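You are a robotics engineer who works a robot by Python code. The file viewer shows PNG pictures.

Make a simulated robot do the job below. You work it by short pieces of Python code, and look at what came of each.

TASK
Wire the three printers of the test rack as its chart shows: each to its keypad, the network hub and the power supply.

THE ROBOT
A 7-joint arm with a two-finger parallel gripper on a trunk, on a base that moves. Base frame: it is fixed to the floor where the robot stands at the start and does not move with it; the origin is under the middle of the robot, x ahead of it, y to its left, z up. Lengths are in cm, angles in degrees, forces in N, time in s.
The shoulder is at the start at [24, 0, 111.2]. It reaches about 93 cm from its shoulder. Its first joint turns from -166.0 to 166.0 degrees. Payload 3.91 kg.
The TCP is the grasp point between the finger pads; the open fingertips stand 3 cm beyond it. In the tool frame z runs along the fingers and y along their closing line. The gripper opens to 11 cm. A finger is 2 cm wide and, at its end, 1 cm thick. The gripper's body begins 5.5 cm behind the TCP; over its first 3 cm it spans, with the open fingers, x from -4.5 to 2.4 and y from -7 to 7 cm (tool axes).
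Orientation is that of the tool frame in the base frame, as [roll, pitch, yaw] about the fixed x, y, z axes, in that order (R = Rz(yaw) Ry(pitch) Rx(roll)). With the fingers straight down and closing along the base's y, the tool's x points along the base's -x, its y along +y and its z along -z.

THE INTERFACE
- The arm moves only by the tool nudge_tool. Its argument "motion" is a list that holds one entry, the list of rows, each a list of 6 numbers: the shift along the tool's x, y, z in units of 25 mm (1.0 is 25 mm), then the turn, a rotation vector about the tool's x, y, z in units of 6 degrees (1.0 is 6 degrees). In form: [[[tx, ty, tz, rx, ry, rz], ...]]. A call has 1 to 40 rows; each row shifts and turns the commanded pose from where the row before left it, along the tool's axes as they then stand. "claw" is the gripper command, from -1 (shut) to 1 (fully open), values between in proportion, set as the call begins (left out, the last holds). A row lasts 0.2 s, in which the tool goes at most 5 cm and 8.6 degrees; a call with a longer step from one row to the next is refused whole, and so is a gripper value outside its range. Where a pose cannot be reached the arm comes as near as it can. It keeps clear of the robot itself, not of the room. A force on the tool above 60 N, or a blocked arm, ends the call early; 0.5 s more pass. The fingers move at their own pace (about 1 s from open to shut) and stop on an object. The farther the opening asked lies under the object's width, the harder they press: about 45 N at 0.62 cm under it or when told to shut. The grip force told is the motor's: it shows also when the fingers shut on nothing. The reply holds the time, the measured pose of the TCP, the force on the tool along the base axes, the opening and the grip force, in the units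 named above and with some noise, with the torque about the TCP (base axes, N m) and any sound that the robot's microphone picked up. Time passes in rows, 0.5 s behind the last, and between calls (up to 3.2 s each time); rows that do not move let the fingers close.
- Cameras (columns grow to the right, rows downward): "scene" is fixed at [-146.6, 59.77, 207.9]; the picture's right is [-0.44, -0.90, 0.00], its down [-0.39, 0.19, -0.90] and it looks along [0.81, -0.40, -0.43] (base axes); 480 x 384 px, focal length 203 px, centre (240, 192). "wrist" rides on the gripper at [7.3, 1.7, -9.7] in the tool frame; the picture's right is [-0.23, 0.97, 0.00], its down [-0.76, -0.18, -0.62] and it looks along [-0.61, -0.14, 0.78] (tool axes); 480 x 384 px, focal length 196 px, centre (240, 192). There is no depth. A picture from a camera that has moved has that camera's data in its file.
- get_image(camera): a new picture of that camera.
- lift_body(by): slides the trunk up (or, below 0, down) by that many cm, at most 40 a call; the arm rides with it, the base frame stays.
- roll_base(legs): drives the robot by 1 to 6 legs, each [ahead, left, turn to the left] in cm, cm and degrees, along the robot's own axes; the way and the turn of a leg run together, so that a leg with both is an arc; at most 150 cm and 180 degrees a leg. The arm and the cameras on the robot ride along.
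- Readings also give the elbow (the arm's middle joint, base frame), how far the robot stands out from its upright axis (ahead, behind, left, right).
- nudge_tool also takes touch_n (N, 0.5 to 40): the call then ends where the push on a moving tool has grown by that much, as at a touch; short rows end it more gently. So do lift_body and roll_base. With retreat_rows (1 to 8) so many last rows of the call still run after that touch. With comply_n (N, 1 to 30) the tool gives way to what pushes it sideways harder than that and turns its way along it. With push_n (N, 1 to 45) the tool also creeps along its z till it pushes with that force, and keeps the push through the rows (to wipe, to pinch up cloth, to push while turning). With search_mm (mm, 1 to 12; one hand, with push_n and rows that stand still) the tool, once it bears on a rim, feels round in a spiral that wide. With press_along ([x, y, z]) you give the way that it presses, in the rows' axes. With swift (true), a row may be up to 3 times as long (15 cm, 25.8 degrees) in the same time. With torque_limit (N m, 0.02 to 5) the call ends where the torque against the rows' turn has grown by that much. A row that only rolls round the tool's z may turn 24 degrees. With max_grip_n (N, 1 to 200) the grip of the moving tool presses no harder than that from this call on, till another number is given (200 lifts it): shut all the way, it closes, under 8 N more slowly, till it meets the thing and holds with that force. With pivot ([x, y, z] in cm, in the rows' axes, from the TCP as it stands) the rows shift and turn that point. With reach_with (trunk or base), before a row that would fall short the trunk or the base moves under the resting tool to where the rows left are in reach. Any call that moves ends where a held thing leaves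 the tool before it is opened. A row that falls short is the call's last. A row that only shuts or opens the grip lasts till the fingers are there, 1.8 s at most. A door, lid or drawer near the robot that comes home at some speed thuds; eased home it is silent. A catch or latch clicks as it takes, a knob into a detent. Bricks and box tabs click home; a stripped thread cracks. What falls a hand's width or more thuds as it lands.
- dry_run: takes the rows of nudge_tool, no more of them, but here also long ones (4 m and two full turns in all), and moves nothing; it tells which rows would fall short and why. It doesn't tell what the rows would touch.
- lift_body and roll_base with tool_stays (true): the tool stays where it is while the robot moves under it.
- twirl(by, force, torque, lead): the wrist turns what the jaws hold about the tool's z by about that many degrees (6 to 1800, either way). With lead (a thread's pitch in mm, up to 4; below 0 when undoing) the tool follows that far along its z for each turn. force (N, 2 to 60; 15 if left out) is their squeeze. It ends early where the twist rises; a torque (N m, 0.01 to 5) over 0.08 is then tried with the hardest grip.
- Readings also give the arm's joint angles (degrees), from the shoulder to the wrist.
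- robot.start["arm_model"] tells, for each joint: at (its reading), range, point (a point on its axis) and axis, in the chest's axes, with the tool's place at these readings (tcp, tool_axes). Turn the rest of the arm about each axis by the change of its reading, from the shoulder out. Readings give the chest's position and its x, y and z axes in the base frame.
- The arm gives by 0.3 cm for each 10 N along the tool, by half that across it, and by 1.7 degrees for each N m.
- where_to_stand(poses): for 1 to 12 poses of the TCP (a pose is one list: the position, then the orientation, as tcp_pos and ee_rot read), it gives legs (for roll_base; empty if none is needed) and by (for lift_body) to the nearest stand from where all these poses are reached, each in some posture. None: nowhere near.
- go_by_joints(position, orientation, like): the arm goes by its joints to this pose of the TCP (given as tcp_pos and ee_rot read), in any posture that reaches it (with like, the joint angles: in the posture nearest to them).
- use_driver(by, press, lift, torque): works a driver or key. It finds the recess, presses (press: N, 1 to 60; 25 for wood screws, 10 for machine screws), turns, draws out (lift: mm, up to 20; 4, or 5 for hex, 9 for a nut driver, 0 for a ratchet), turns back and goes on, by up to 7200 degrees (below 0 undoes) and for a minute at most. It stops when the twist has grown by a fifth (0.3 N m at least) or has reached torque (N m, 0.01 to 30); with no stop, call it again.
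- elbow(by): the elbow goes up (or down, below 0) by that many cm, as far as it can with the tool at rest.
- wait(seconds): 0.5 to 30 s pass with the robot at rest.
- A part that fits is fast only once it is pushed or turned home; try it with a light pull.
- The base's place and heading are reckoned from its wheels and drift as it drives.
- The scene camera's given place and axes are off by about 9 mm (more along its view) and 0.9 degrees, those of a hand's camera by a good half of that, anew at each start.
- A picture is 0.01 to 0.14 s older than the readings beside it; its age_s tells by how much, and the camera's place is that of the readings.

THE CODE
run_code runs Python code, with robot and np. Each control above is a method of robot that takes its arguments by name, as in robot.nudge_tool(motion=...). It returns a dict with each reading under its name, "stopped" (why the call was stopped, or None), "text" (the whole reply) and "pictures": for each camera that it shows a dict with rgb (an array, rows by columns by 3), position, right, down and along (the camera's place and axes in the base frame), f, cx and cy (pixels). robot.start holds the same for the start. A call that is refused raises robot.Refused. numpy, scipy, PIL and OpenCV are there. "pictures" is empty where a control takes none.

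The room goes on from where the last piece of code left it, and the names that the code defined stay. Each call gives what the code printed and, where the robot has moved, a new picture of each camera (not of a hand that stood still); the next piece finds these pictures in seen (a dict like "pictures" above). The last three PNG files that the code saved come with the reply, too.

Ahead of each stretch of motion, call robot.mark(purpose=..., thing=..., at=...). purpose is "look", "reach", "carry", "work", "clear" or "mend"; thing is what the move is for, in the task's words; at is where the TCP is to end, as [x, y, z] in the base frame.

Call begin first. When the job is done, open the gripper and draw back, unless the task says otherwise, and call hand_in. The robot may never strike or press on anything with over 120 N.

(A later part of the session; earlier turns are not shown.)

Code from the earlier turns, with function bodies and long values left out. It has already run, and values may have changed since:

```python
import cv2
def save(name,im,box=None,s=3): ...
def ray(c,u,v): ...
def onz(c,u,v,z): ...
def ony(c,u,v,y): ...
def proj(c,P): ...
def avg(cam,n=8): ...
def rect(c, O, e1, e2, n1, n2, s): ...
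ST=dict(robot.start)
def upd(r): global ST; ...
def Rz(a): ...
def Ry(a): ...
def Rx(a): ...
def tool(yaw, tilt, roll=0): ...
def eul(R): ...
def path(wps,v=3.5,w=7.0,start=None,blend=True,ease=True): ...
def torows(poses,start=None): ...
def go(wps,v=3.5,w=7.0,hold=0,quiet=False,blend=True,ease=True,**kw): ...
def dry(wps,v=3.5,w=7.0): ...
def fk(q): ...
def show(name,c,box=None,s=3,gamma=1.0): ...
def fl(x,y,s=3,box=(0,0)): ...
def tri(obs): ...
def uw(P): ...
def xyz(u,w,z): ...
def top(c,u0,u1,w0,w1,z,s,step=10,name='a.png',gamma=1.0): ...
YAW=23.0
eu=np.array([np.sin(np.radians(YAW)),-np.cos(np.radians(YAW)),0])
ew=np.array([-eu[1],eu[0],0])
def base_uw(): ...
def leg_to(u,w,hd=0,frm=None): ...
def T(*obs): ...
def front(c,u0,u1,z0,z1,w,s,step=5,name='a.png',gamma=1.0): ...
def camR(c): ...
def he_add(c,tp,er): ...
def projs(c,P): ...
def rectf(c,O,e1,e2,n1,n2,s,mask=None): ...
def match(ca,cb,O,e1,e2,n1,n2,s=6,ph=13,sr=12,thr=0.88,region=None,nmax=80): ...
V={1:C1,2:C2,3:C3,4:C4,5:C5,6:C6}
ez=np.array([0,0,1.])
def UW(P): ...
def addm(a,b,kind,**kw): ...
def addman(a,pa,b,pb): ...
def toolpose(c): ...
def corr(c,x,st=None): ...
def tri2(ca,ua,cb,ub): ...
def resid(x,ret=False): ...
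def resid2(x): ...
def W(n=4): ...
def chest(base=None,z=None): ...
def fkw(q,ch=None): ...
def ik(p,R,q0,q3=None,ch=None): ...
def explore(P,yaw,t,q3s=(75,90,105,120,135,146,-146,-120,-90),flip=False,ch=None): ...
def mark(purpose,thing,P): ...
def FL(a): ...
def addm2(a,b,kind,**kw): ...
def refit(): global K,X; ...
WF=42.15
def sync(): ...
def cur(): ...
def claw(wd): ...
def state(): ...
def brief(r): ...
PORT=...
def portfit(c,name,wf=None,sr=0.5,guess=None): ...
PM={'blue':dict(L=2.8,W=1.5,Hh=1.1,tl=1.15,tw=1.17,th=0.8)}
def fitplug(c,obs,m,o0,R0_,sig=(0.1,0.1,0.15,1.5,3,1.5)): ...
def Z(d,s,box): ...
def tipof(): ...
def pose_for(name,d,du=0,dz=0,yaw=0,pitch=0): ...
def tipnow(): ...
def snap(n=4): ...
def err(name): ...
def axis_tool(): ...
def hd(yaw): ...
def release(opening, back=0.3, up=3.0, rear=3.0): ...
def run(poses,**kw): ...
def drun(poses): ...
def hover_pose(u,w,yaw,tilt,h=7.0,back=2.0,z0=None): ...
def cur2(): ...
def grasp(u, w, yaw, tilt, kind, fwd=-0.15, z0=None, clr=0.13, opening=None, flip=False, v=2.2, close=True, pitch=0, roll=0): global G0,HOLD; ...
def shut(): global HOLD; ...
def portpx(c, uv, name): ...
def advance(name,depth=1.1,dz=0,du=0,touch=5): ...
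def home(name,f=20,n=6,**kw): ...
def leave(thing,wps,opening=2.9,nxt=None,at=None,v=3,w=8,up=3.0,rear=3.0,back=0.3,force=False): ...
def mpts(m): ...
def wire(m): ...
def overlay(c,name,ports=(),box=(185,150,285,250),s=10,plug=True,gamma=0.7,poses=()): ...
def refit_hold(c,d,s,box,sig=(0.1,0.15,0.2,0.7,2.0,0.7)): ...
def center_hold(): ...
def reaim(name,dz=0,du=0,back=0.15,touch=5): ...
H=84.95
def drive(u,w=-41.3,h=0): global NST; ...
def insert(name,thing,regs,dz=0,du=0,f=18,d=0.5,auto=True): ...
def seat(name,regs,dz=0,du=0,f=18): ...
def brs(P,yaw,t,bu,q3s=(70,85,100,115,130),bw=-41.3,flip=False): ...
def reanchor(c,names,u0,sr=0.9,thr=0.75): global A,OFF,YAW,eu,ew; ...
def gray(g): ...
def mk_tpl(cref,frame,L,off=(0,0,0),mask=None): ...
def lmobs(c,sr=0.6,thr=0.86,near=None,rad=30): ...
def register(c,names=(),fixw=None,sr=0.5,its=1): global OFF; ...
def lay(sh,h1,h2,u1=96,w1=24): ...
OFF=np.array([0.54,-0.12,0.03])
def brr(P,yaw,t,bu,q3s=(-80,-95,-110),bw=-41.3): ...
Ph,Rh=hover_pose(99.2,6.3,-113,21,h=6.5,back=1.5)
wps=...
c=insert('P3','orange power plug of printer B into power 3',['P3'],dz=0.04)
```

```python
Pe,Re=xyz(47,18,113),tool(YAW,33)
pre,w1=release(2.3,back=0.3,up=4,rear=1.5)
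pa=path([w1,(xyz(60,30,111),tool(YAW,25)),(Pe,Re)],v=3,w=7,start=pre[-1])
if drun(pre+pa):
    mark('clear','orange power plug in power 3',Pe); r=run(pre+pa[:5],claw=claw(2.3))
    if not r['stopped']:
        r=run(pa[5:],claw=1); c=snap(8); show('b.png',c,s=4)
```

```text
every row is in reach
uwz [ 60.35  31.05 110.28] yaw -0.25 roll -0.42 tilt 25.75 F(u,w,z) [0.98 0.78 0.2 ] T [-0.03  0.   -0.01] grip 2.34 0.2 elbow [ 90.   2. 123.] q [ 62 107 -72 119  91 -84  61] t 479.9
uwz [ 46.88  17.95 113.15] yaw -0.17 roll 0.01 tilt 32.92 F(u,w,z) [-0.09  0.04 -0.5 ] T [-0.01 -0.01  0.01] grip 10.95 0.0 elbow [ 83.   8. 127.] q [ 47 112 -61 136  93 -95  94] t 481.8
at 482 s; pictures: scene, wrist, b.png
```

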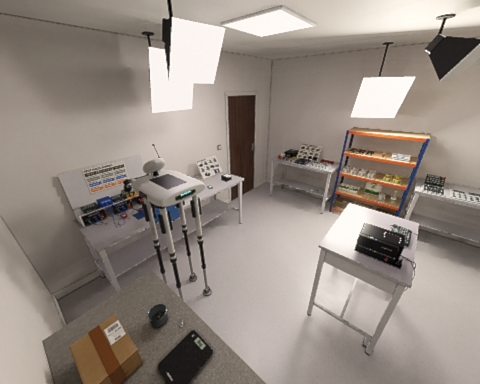

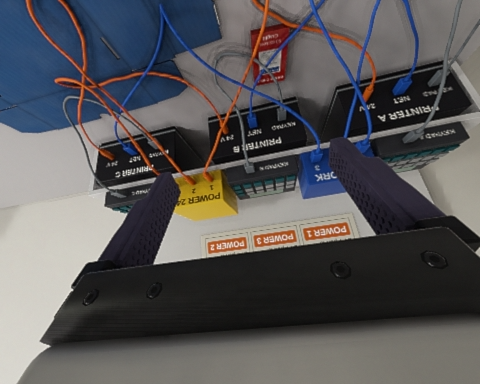

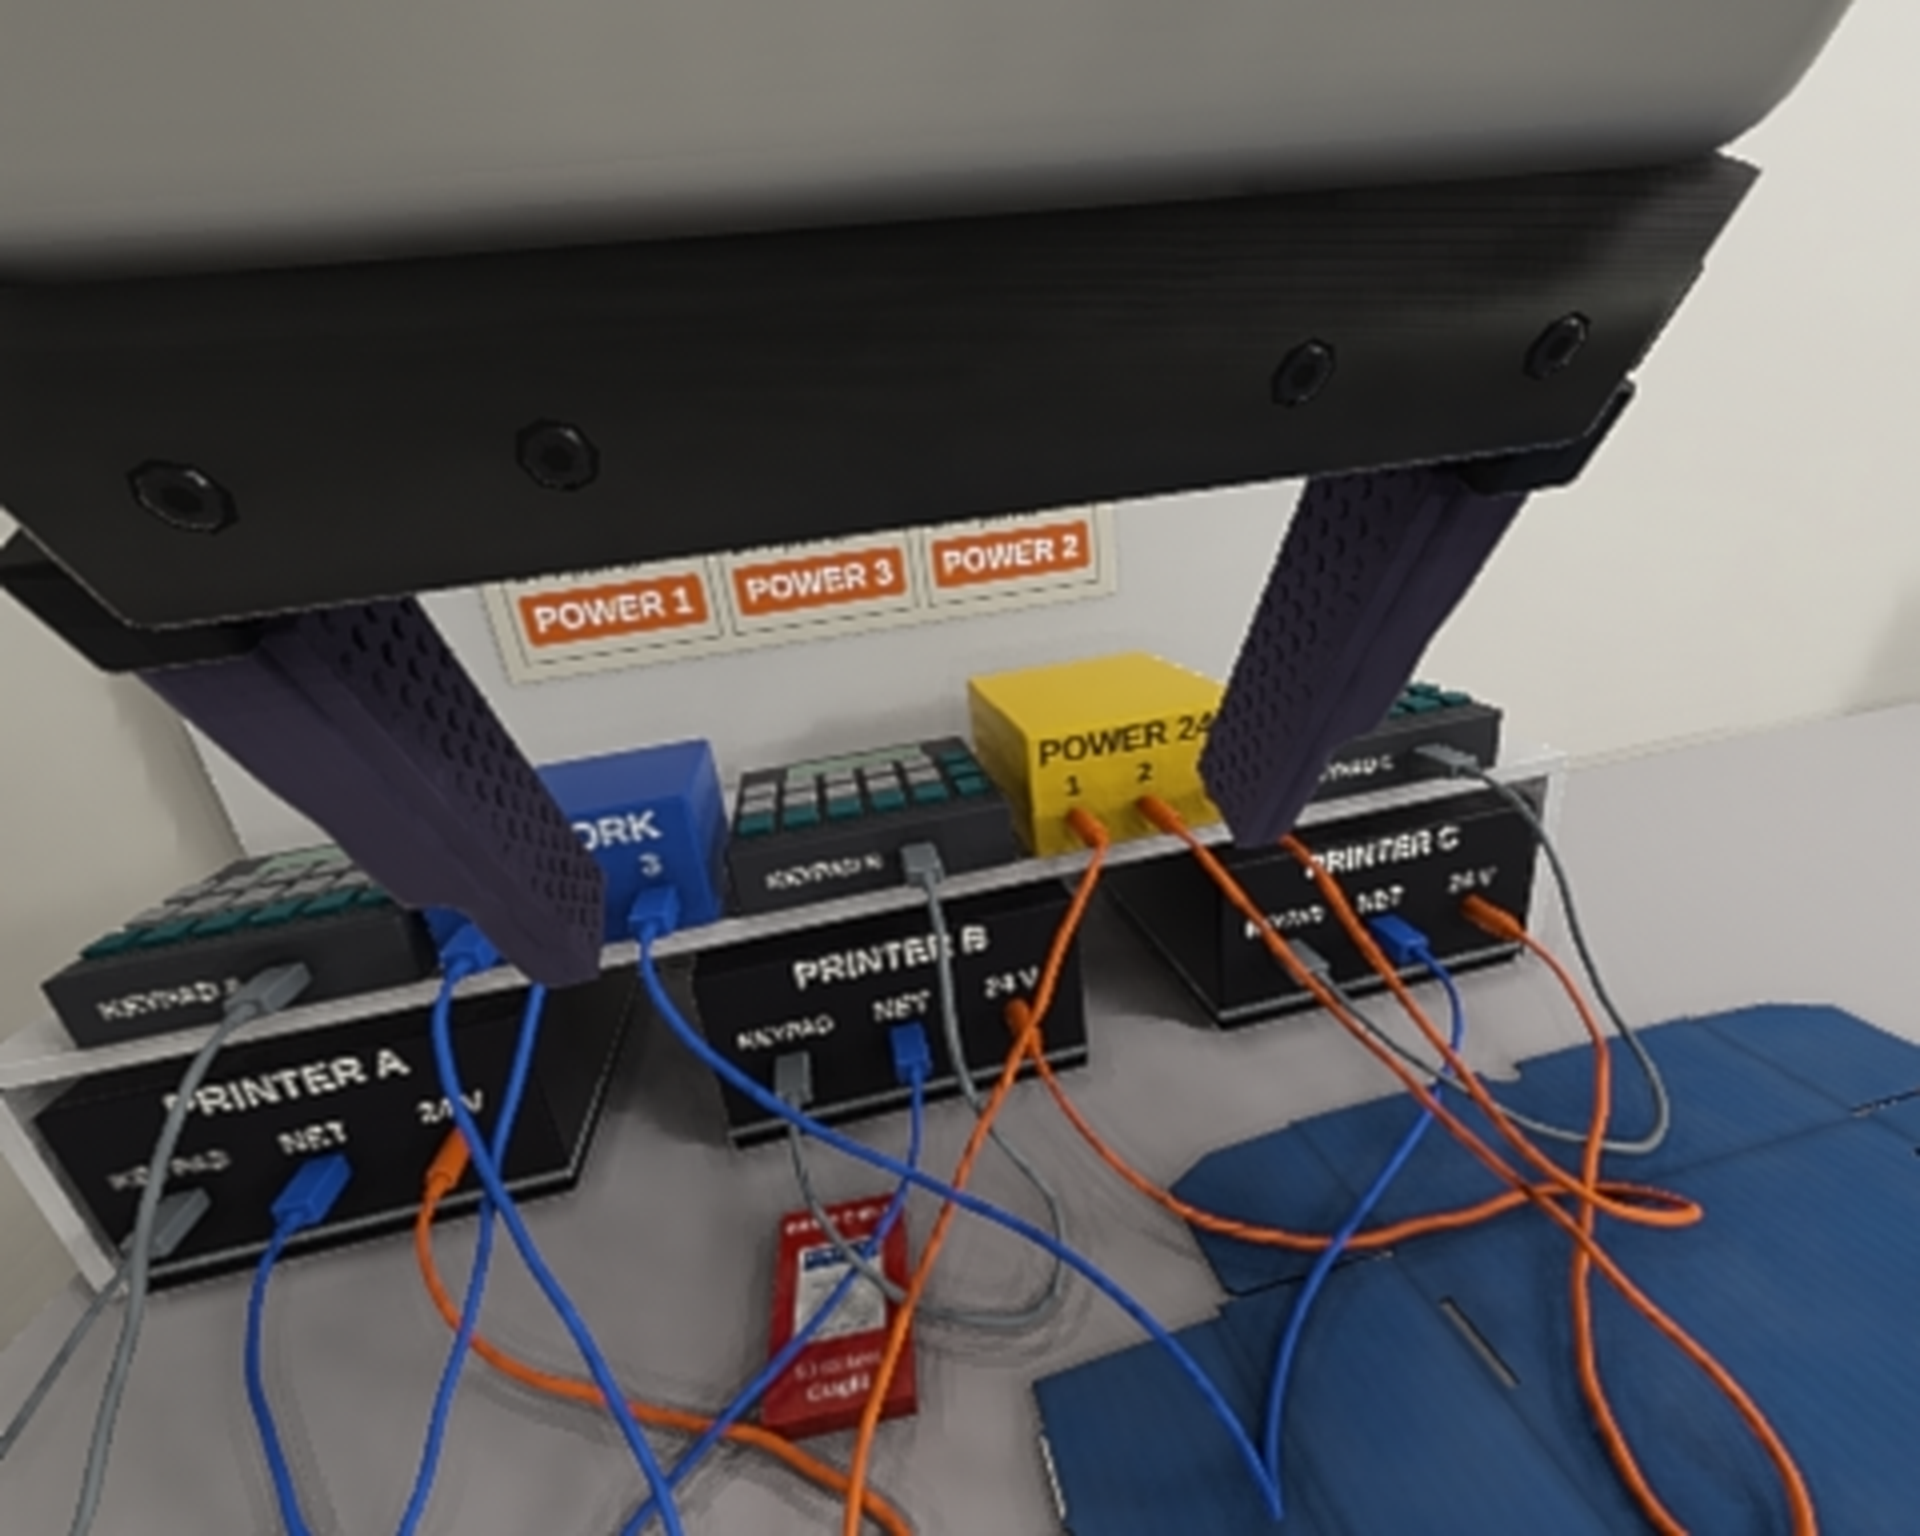

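```python
register(c,[],sr=0.6,its=2)
s=5
im=np.asarray(c['rgb'],float)[::-1,::-1].clip(0,255).astype(np.uint8); im=cv2.resize(im,None,fx=s,fy=s,interpolation=cv2.INTER_CUBIC)
def px_(Pw):
    q=proj(c,Pw); return (int(round((479-q[0]+0.5)*s-0.5)),int(round((383-q[1]+0.5)*s-0.5)))
for n,(u_,z_) in PORT.items():
    kind='orange' if (n[1]=='p' or n[0]=='P') else ('blue' if (n[1]=='n' or n[0]=='N') else 'grey'); m=PM[kind]
    pts=[px_(xyz(u_+OFF[0]+a*m['W']/2,WF+OFF[1]-m['L'],z_+OFF[2]+b*m['Hh']/2)) for a,b in((-1,-1),(1,-1),(1,1),(-1,1))]
    cv2.polylines(im,[np.array(pts)],True,(0,255,0),1)
cv2.imwrite('a.png',im[850:1700,0:2050,::-1])
first=[k for k in sorted(V) if 'rgb' in V[k] and uw(V[k]['position'])[2]>105 and abs(uw(V[k]['position'])[0]-45)<30][:3]
print(first,[uw(V[k]['position']).round(0) for k in first])
ims=[top(V[k],30,70,10,42,H+1.2,16,5,None) for k in first[:2]]+[top(c,30,70,10,42,H+1.2,16,5,None)]
cv2.imwrite('t.png',np.hstack(ims)[:,:,::-1])
```

```text
OFF [ 0.48 -0.26  0.16  0.03 -0.02] n 16 0 rms px 0.07
[4, 5, 6] [array([ 52.,   6., 127.]), array([ 47.,  11., 115.]), array([ 46.,  20., 119.])]
at 482 s; pictures: t.png
```

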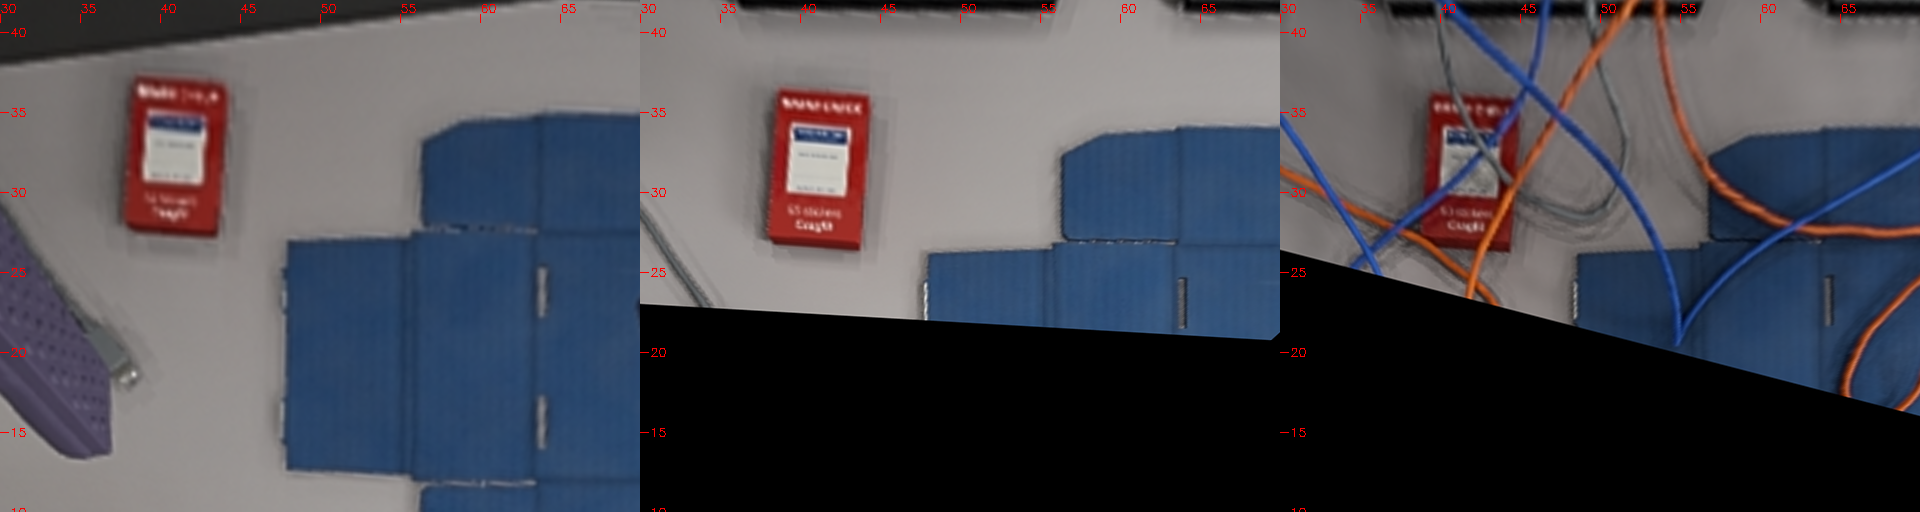

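```python
cv2.imwrite('a.png',im[950:1700,0:1100,::-1]); cv2.imwrite('b.png',im[850:1500,950:2000,::-1])
best=None
for k in sorted(V)[:12]:
    v=V[k]
    if 'rgb' not in v or v['f']>200: continue
    q=proj(v,xyz(45,60,122)); d_=(xyz(45,60,122)-v['position'])@v['along']
    print(k,uw(v['position']).round(0),q.round(0),round(d_))
show('t.png',V[4])
```

```text
1 [ 89.  22. 122.] [524. 216.] 33
2 [124.  13. 127.] [811. 425.] 28
3 [ 84.   9. 127.] [596. 591.] 22
4 [ 52.   6. 127.] [335. 561.] 25
5 [ 47.  11. 115.] [256. 313.] 42
6 [ 46.  20. 119.] [246. 181.] 40
7 [ 10.  14. 103.] [131. 383.] 41
8 [10. 19. 94.] [ 97. 482.] 32
9 [10. 19. 93.] [ 97. 487.] 31
10 [10. 19. 93.] [ 96. 487.] 31
11 [17. 25. 97.] [111. 478.] 27
12 [17. 27. 97.] [100. 497.] 25
at 482 s; pictures: a.png, b.png, t.png
```

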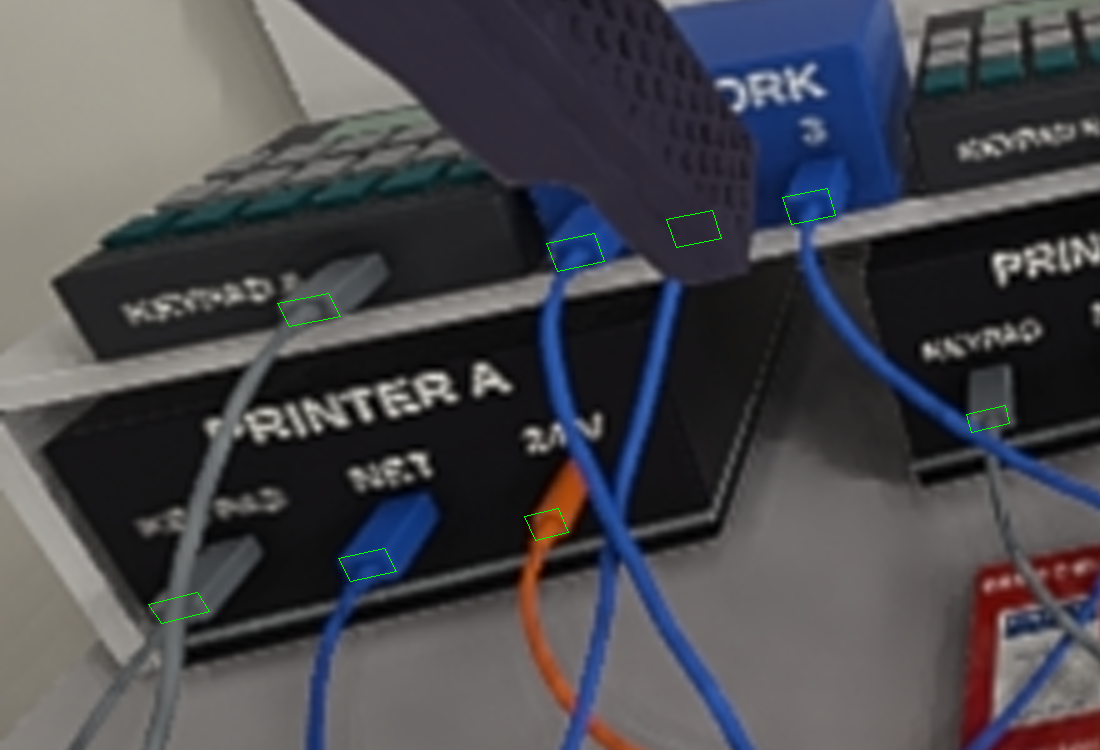

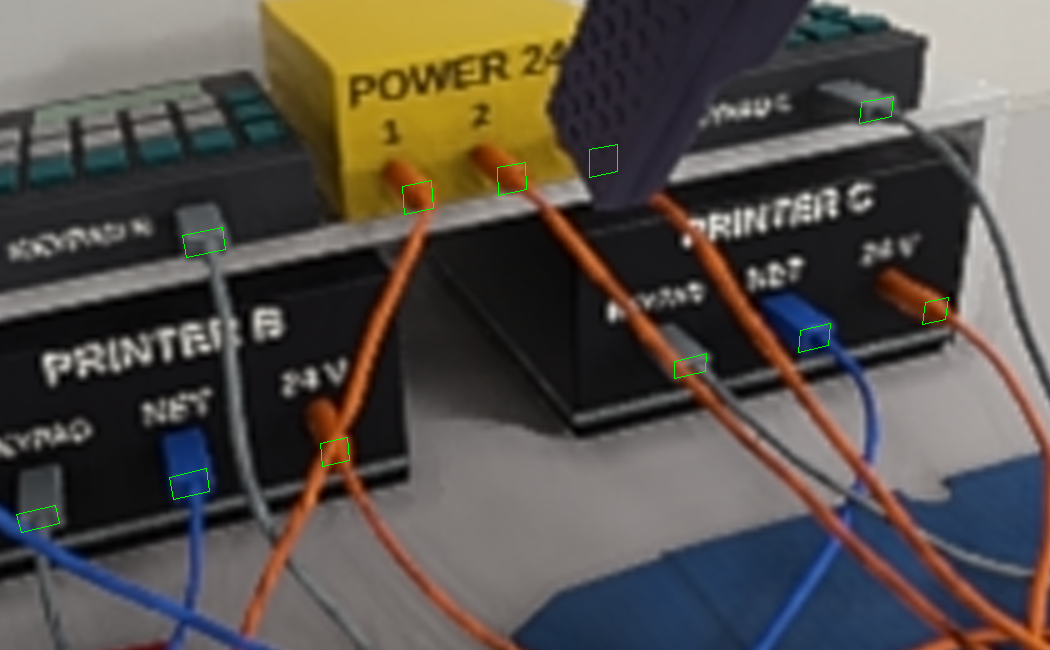

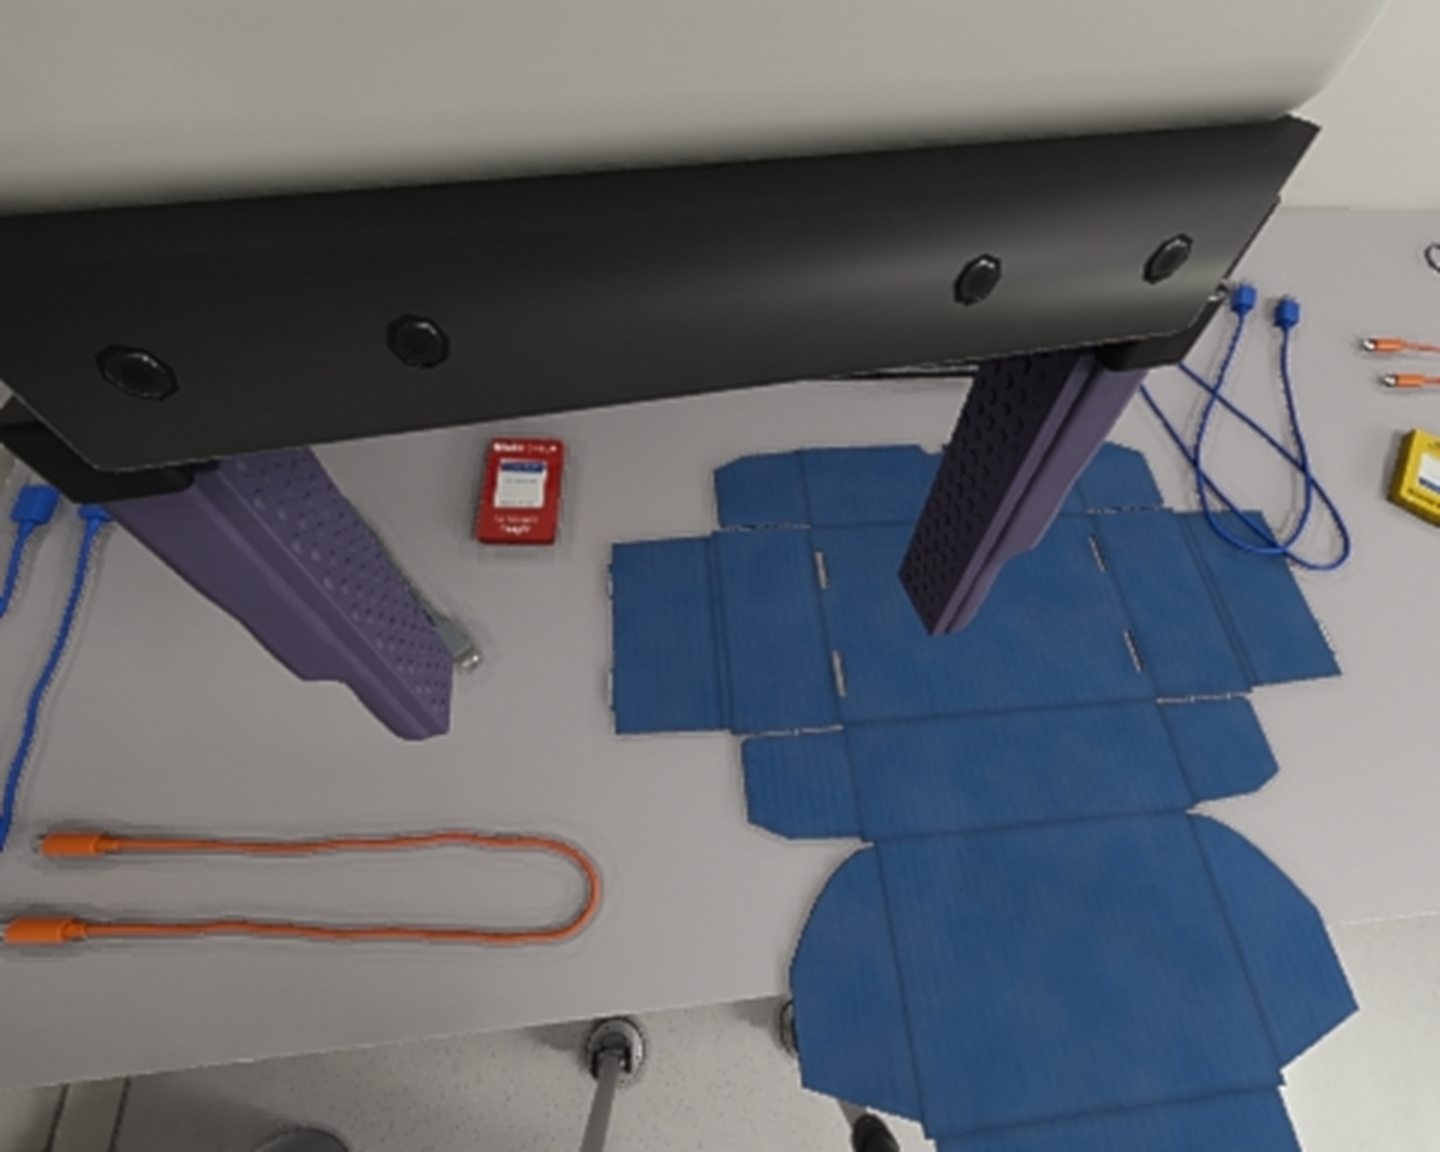

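```python
show('t.png',V[6])
```

```text
at 482 s; pictures: t.png
```

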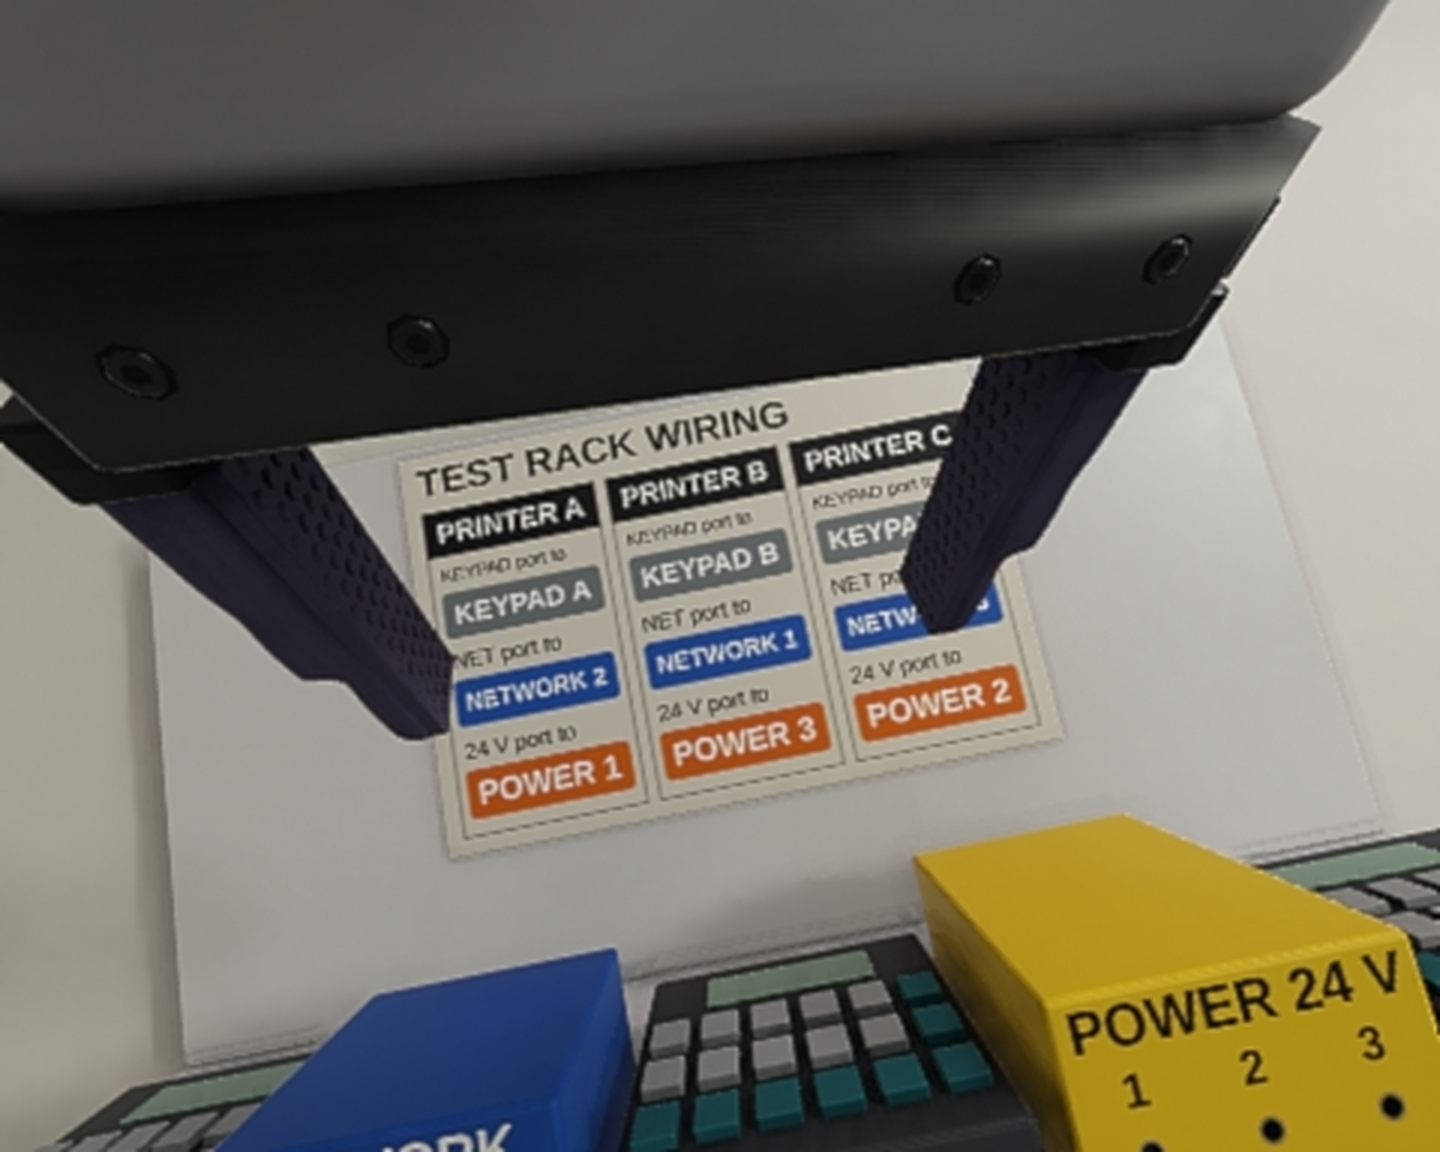

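Request:
hand_in()

```text
Handed in.
```

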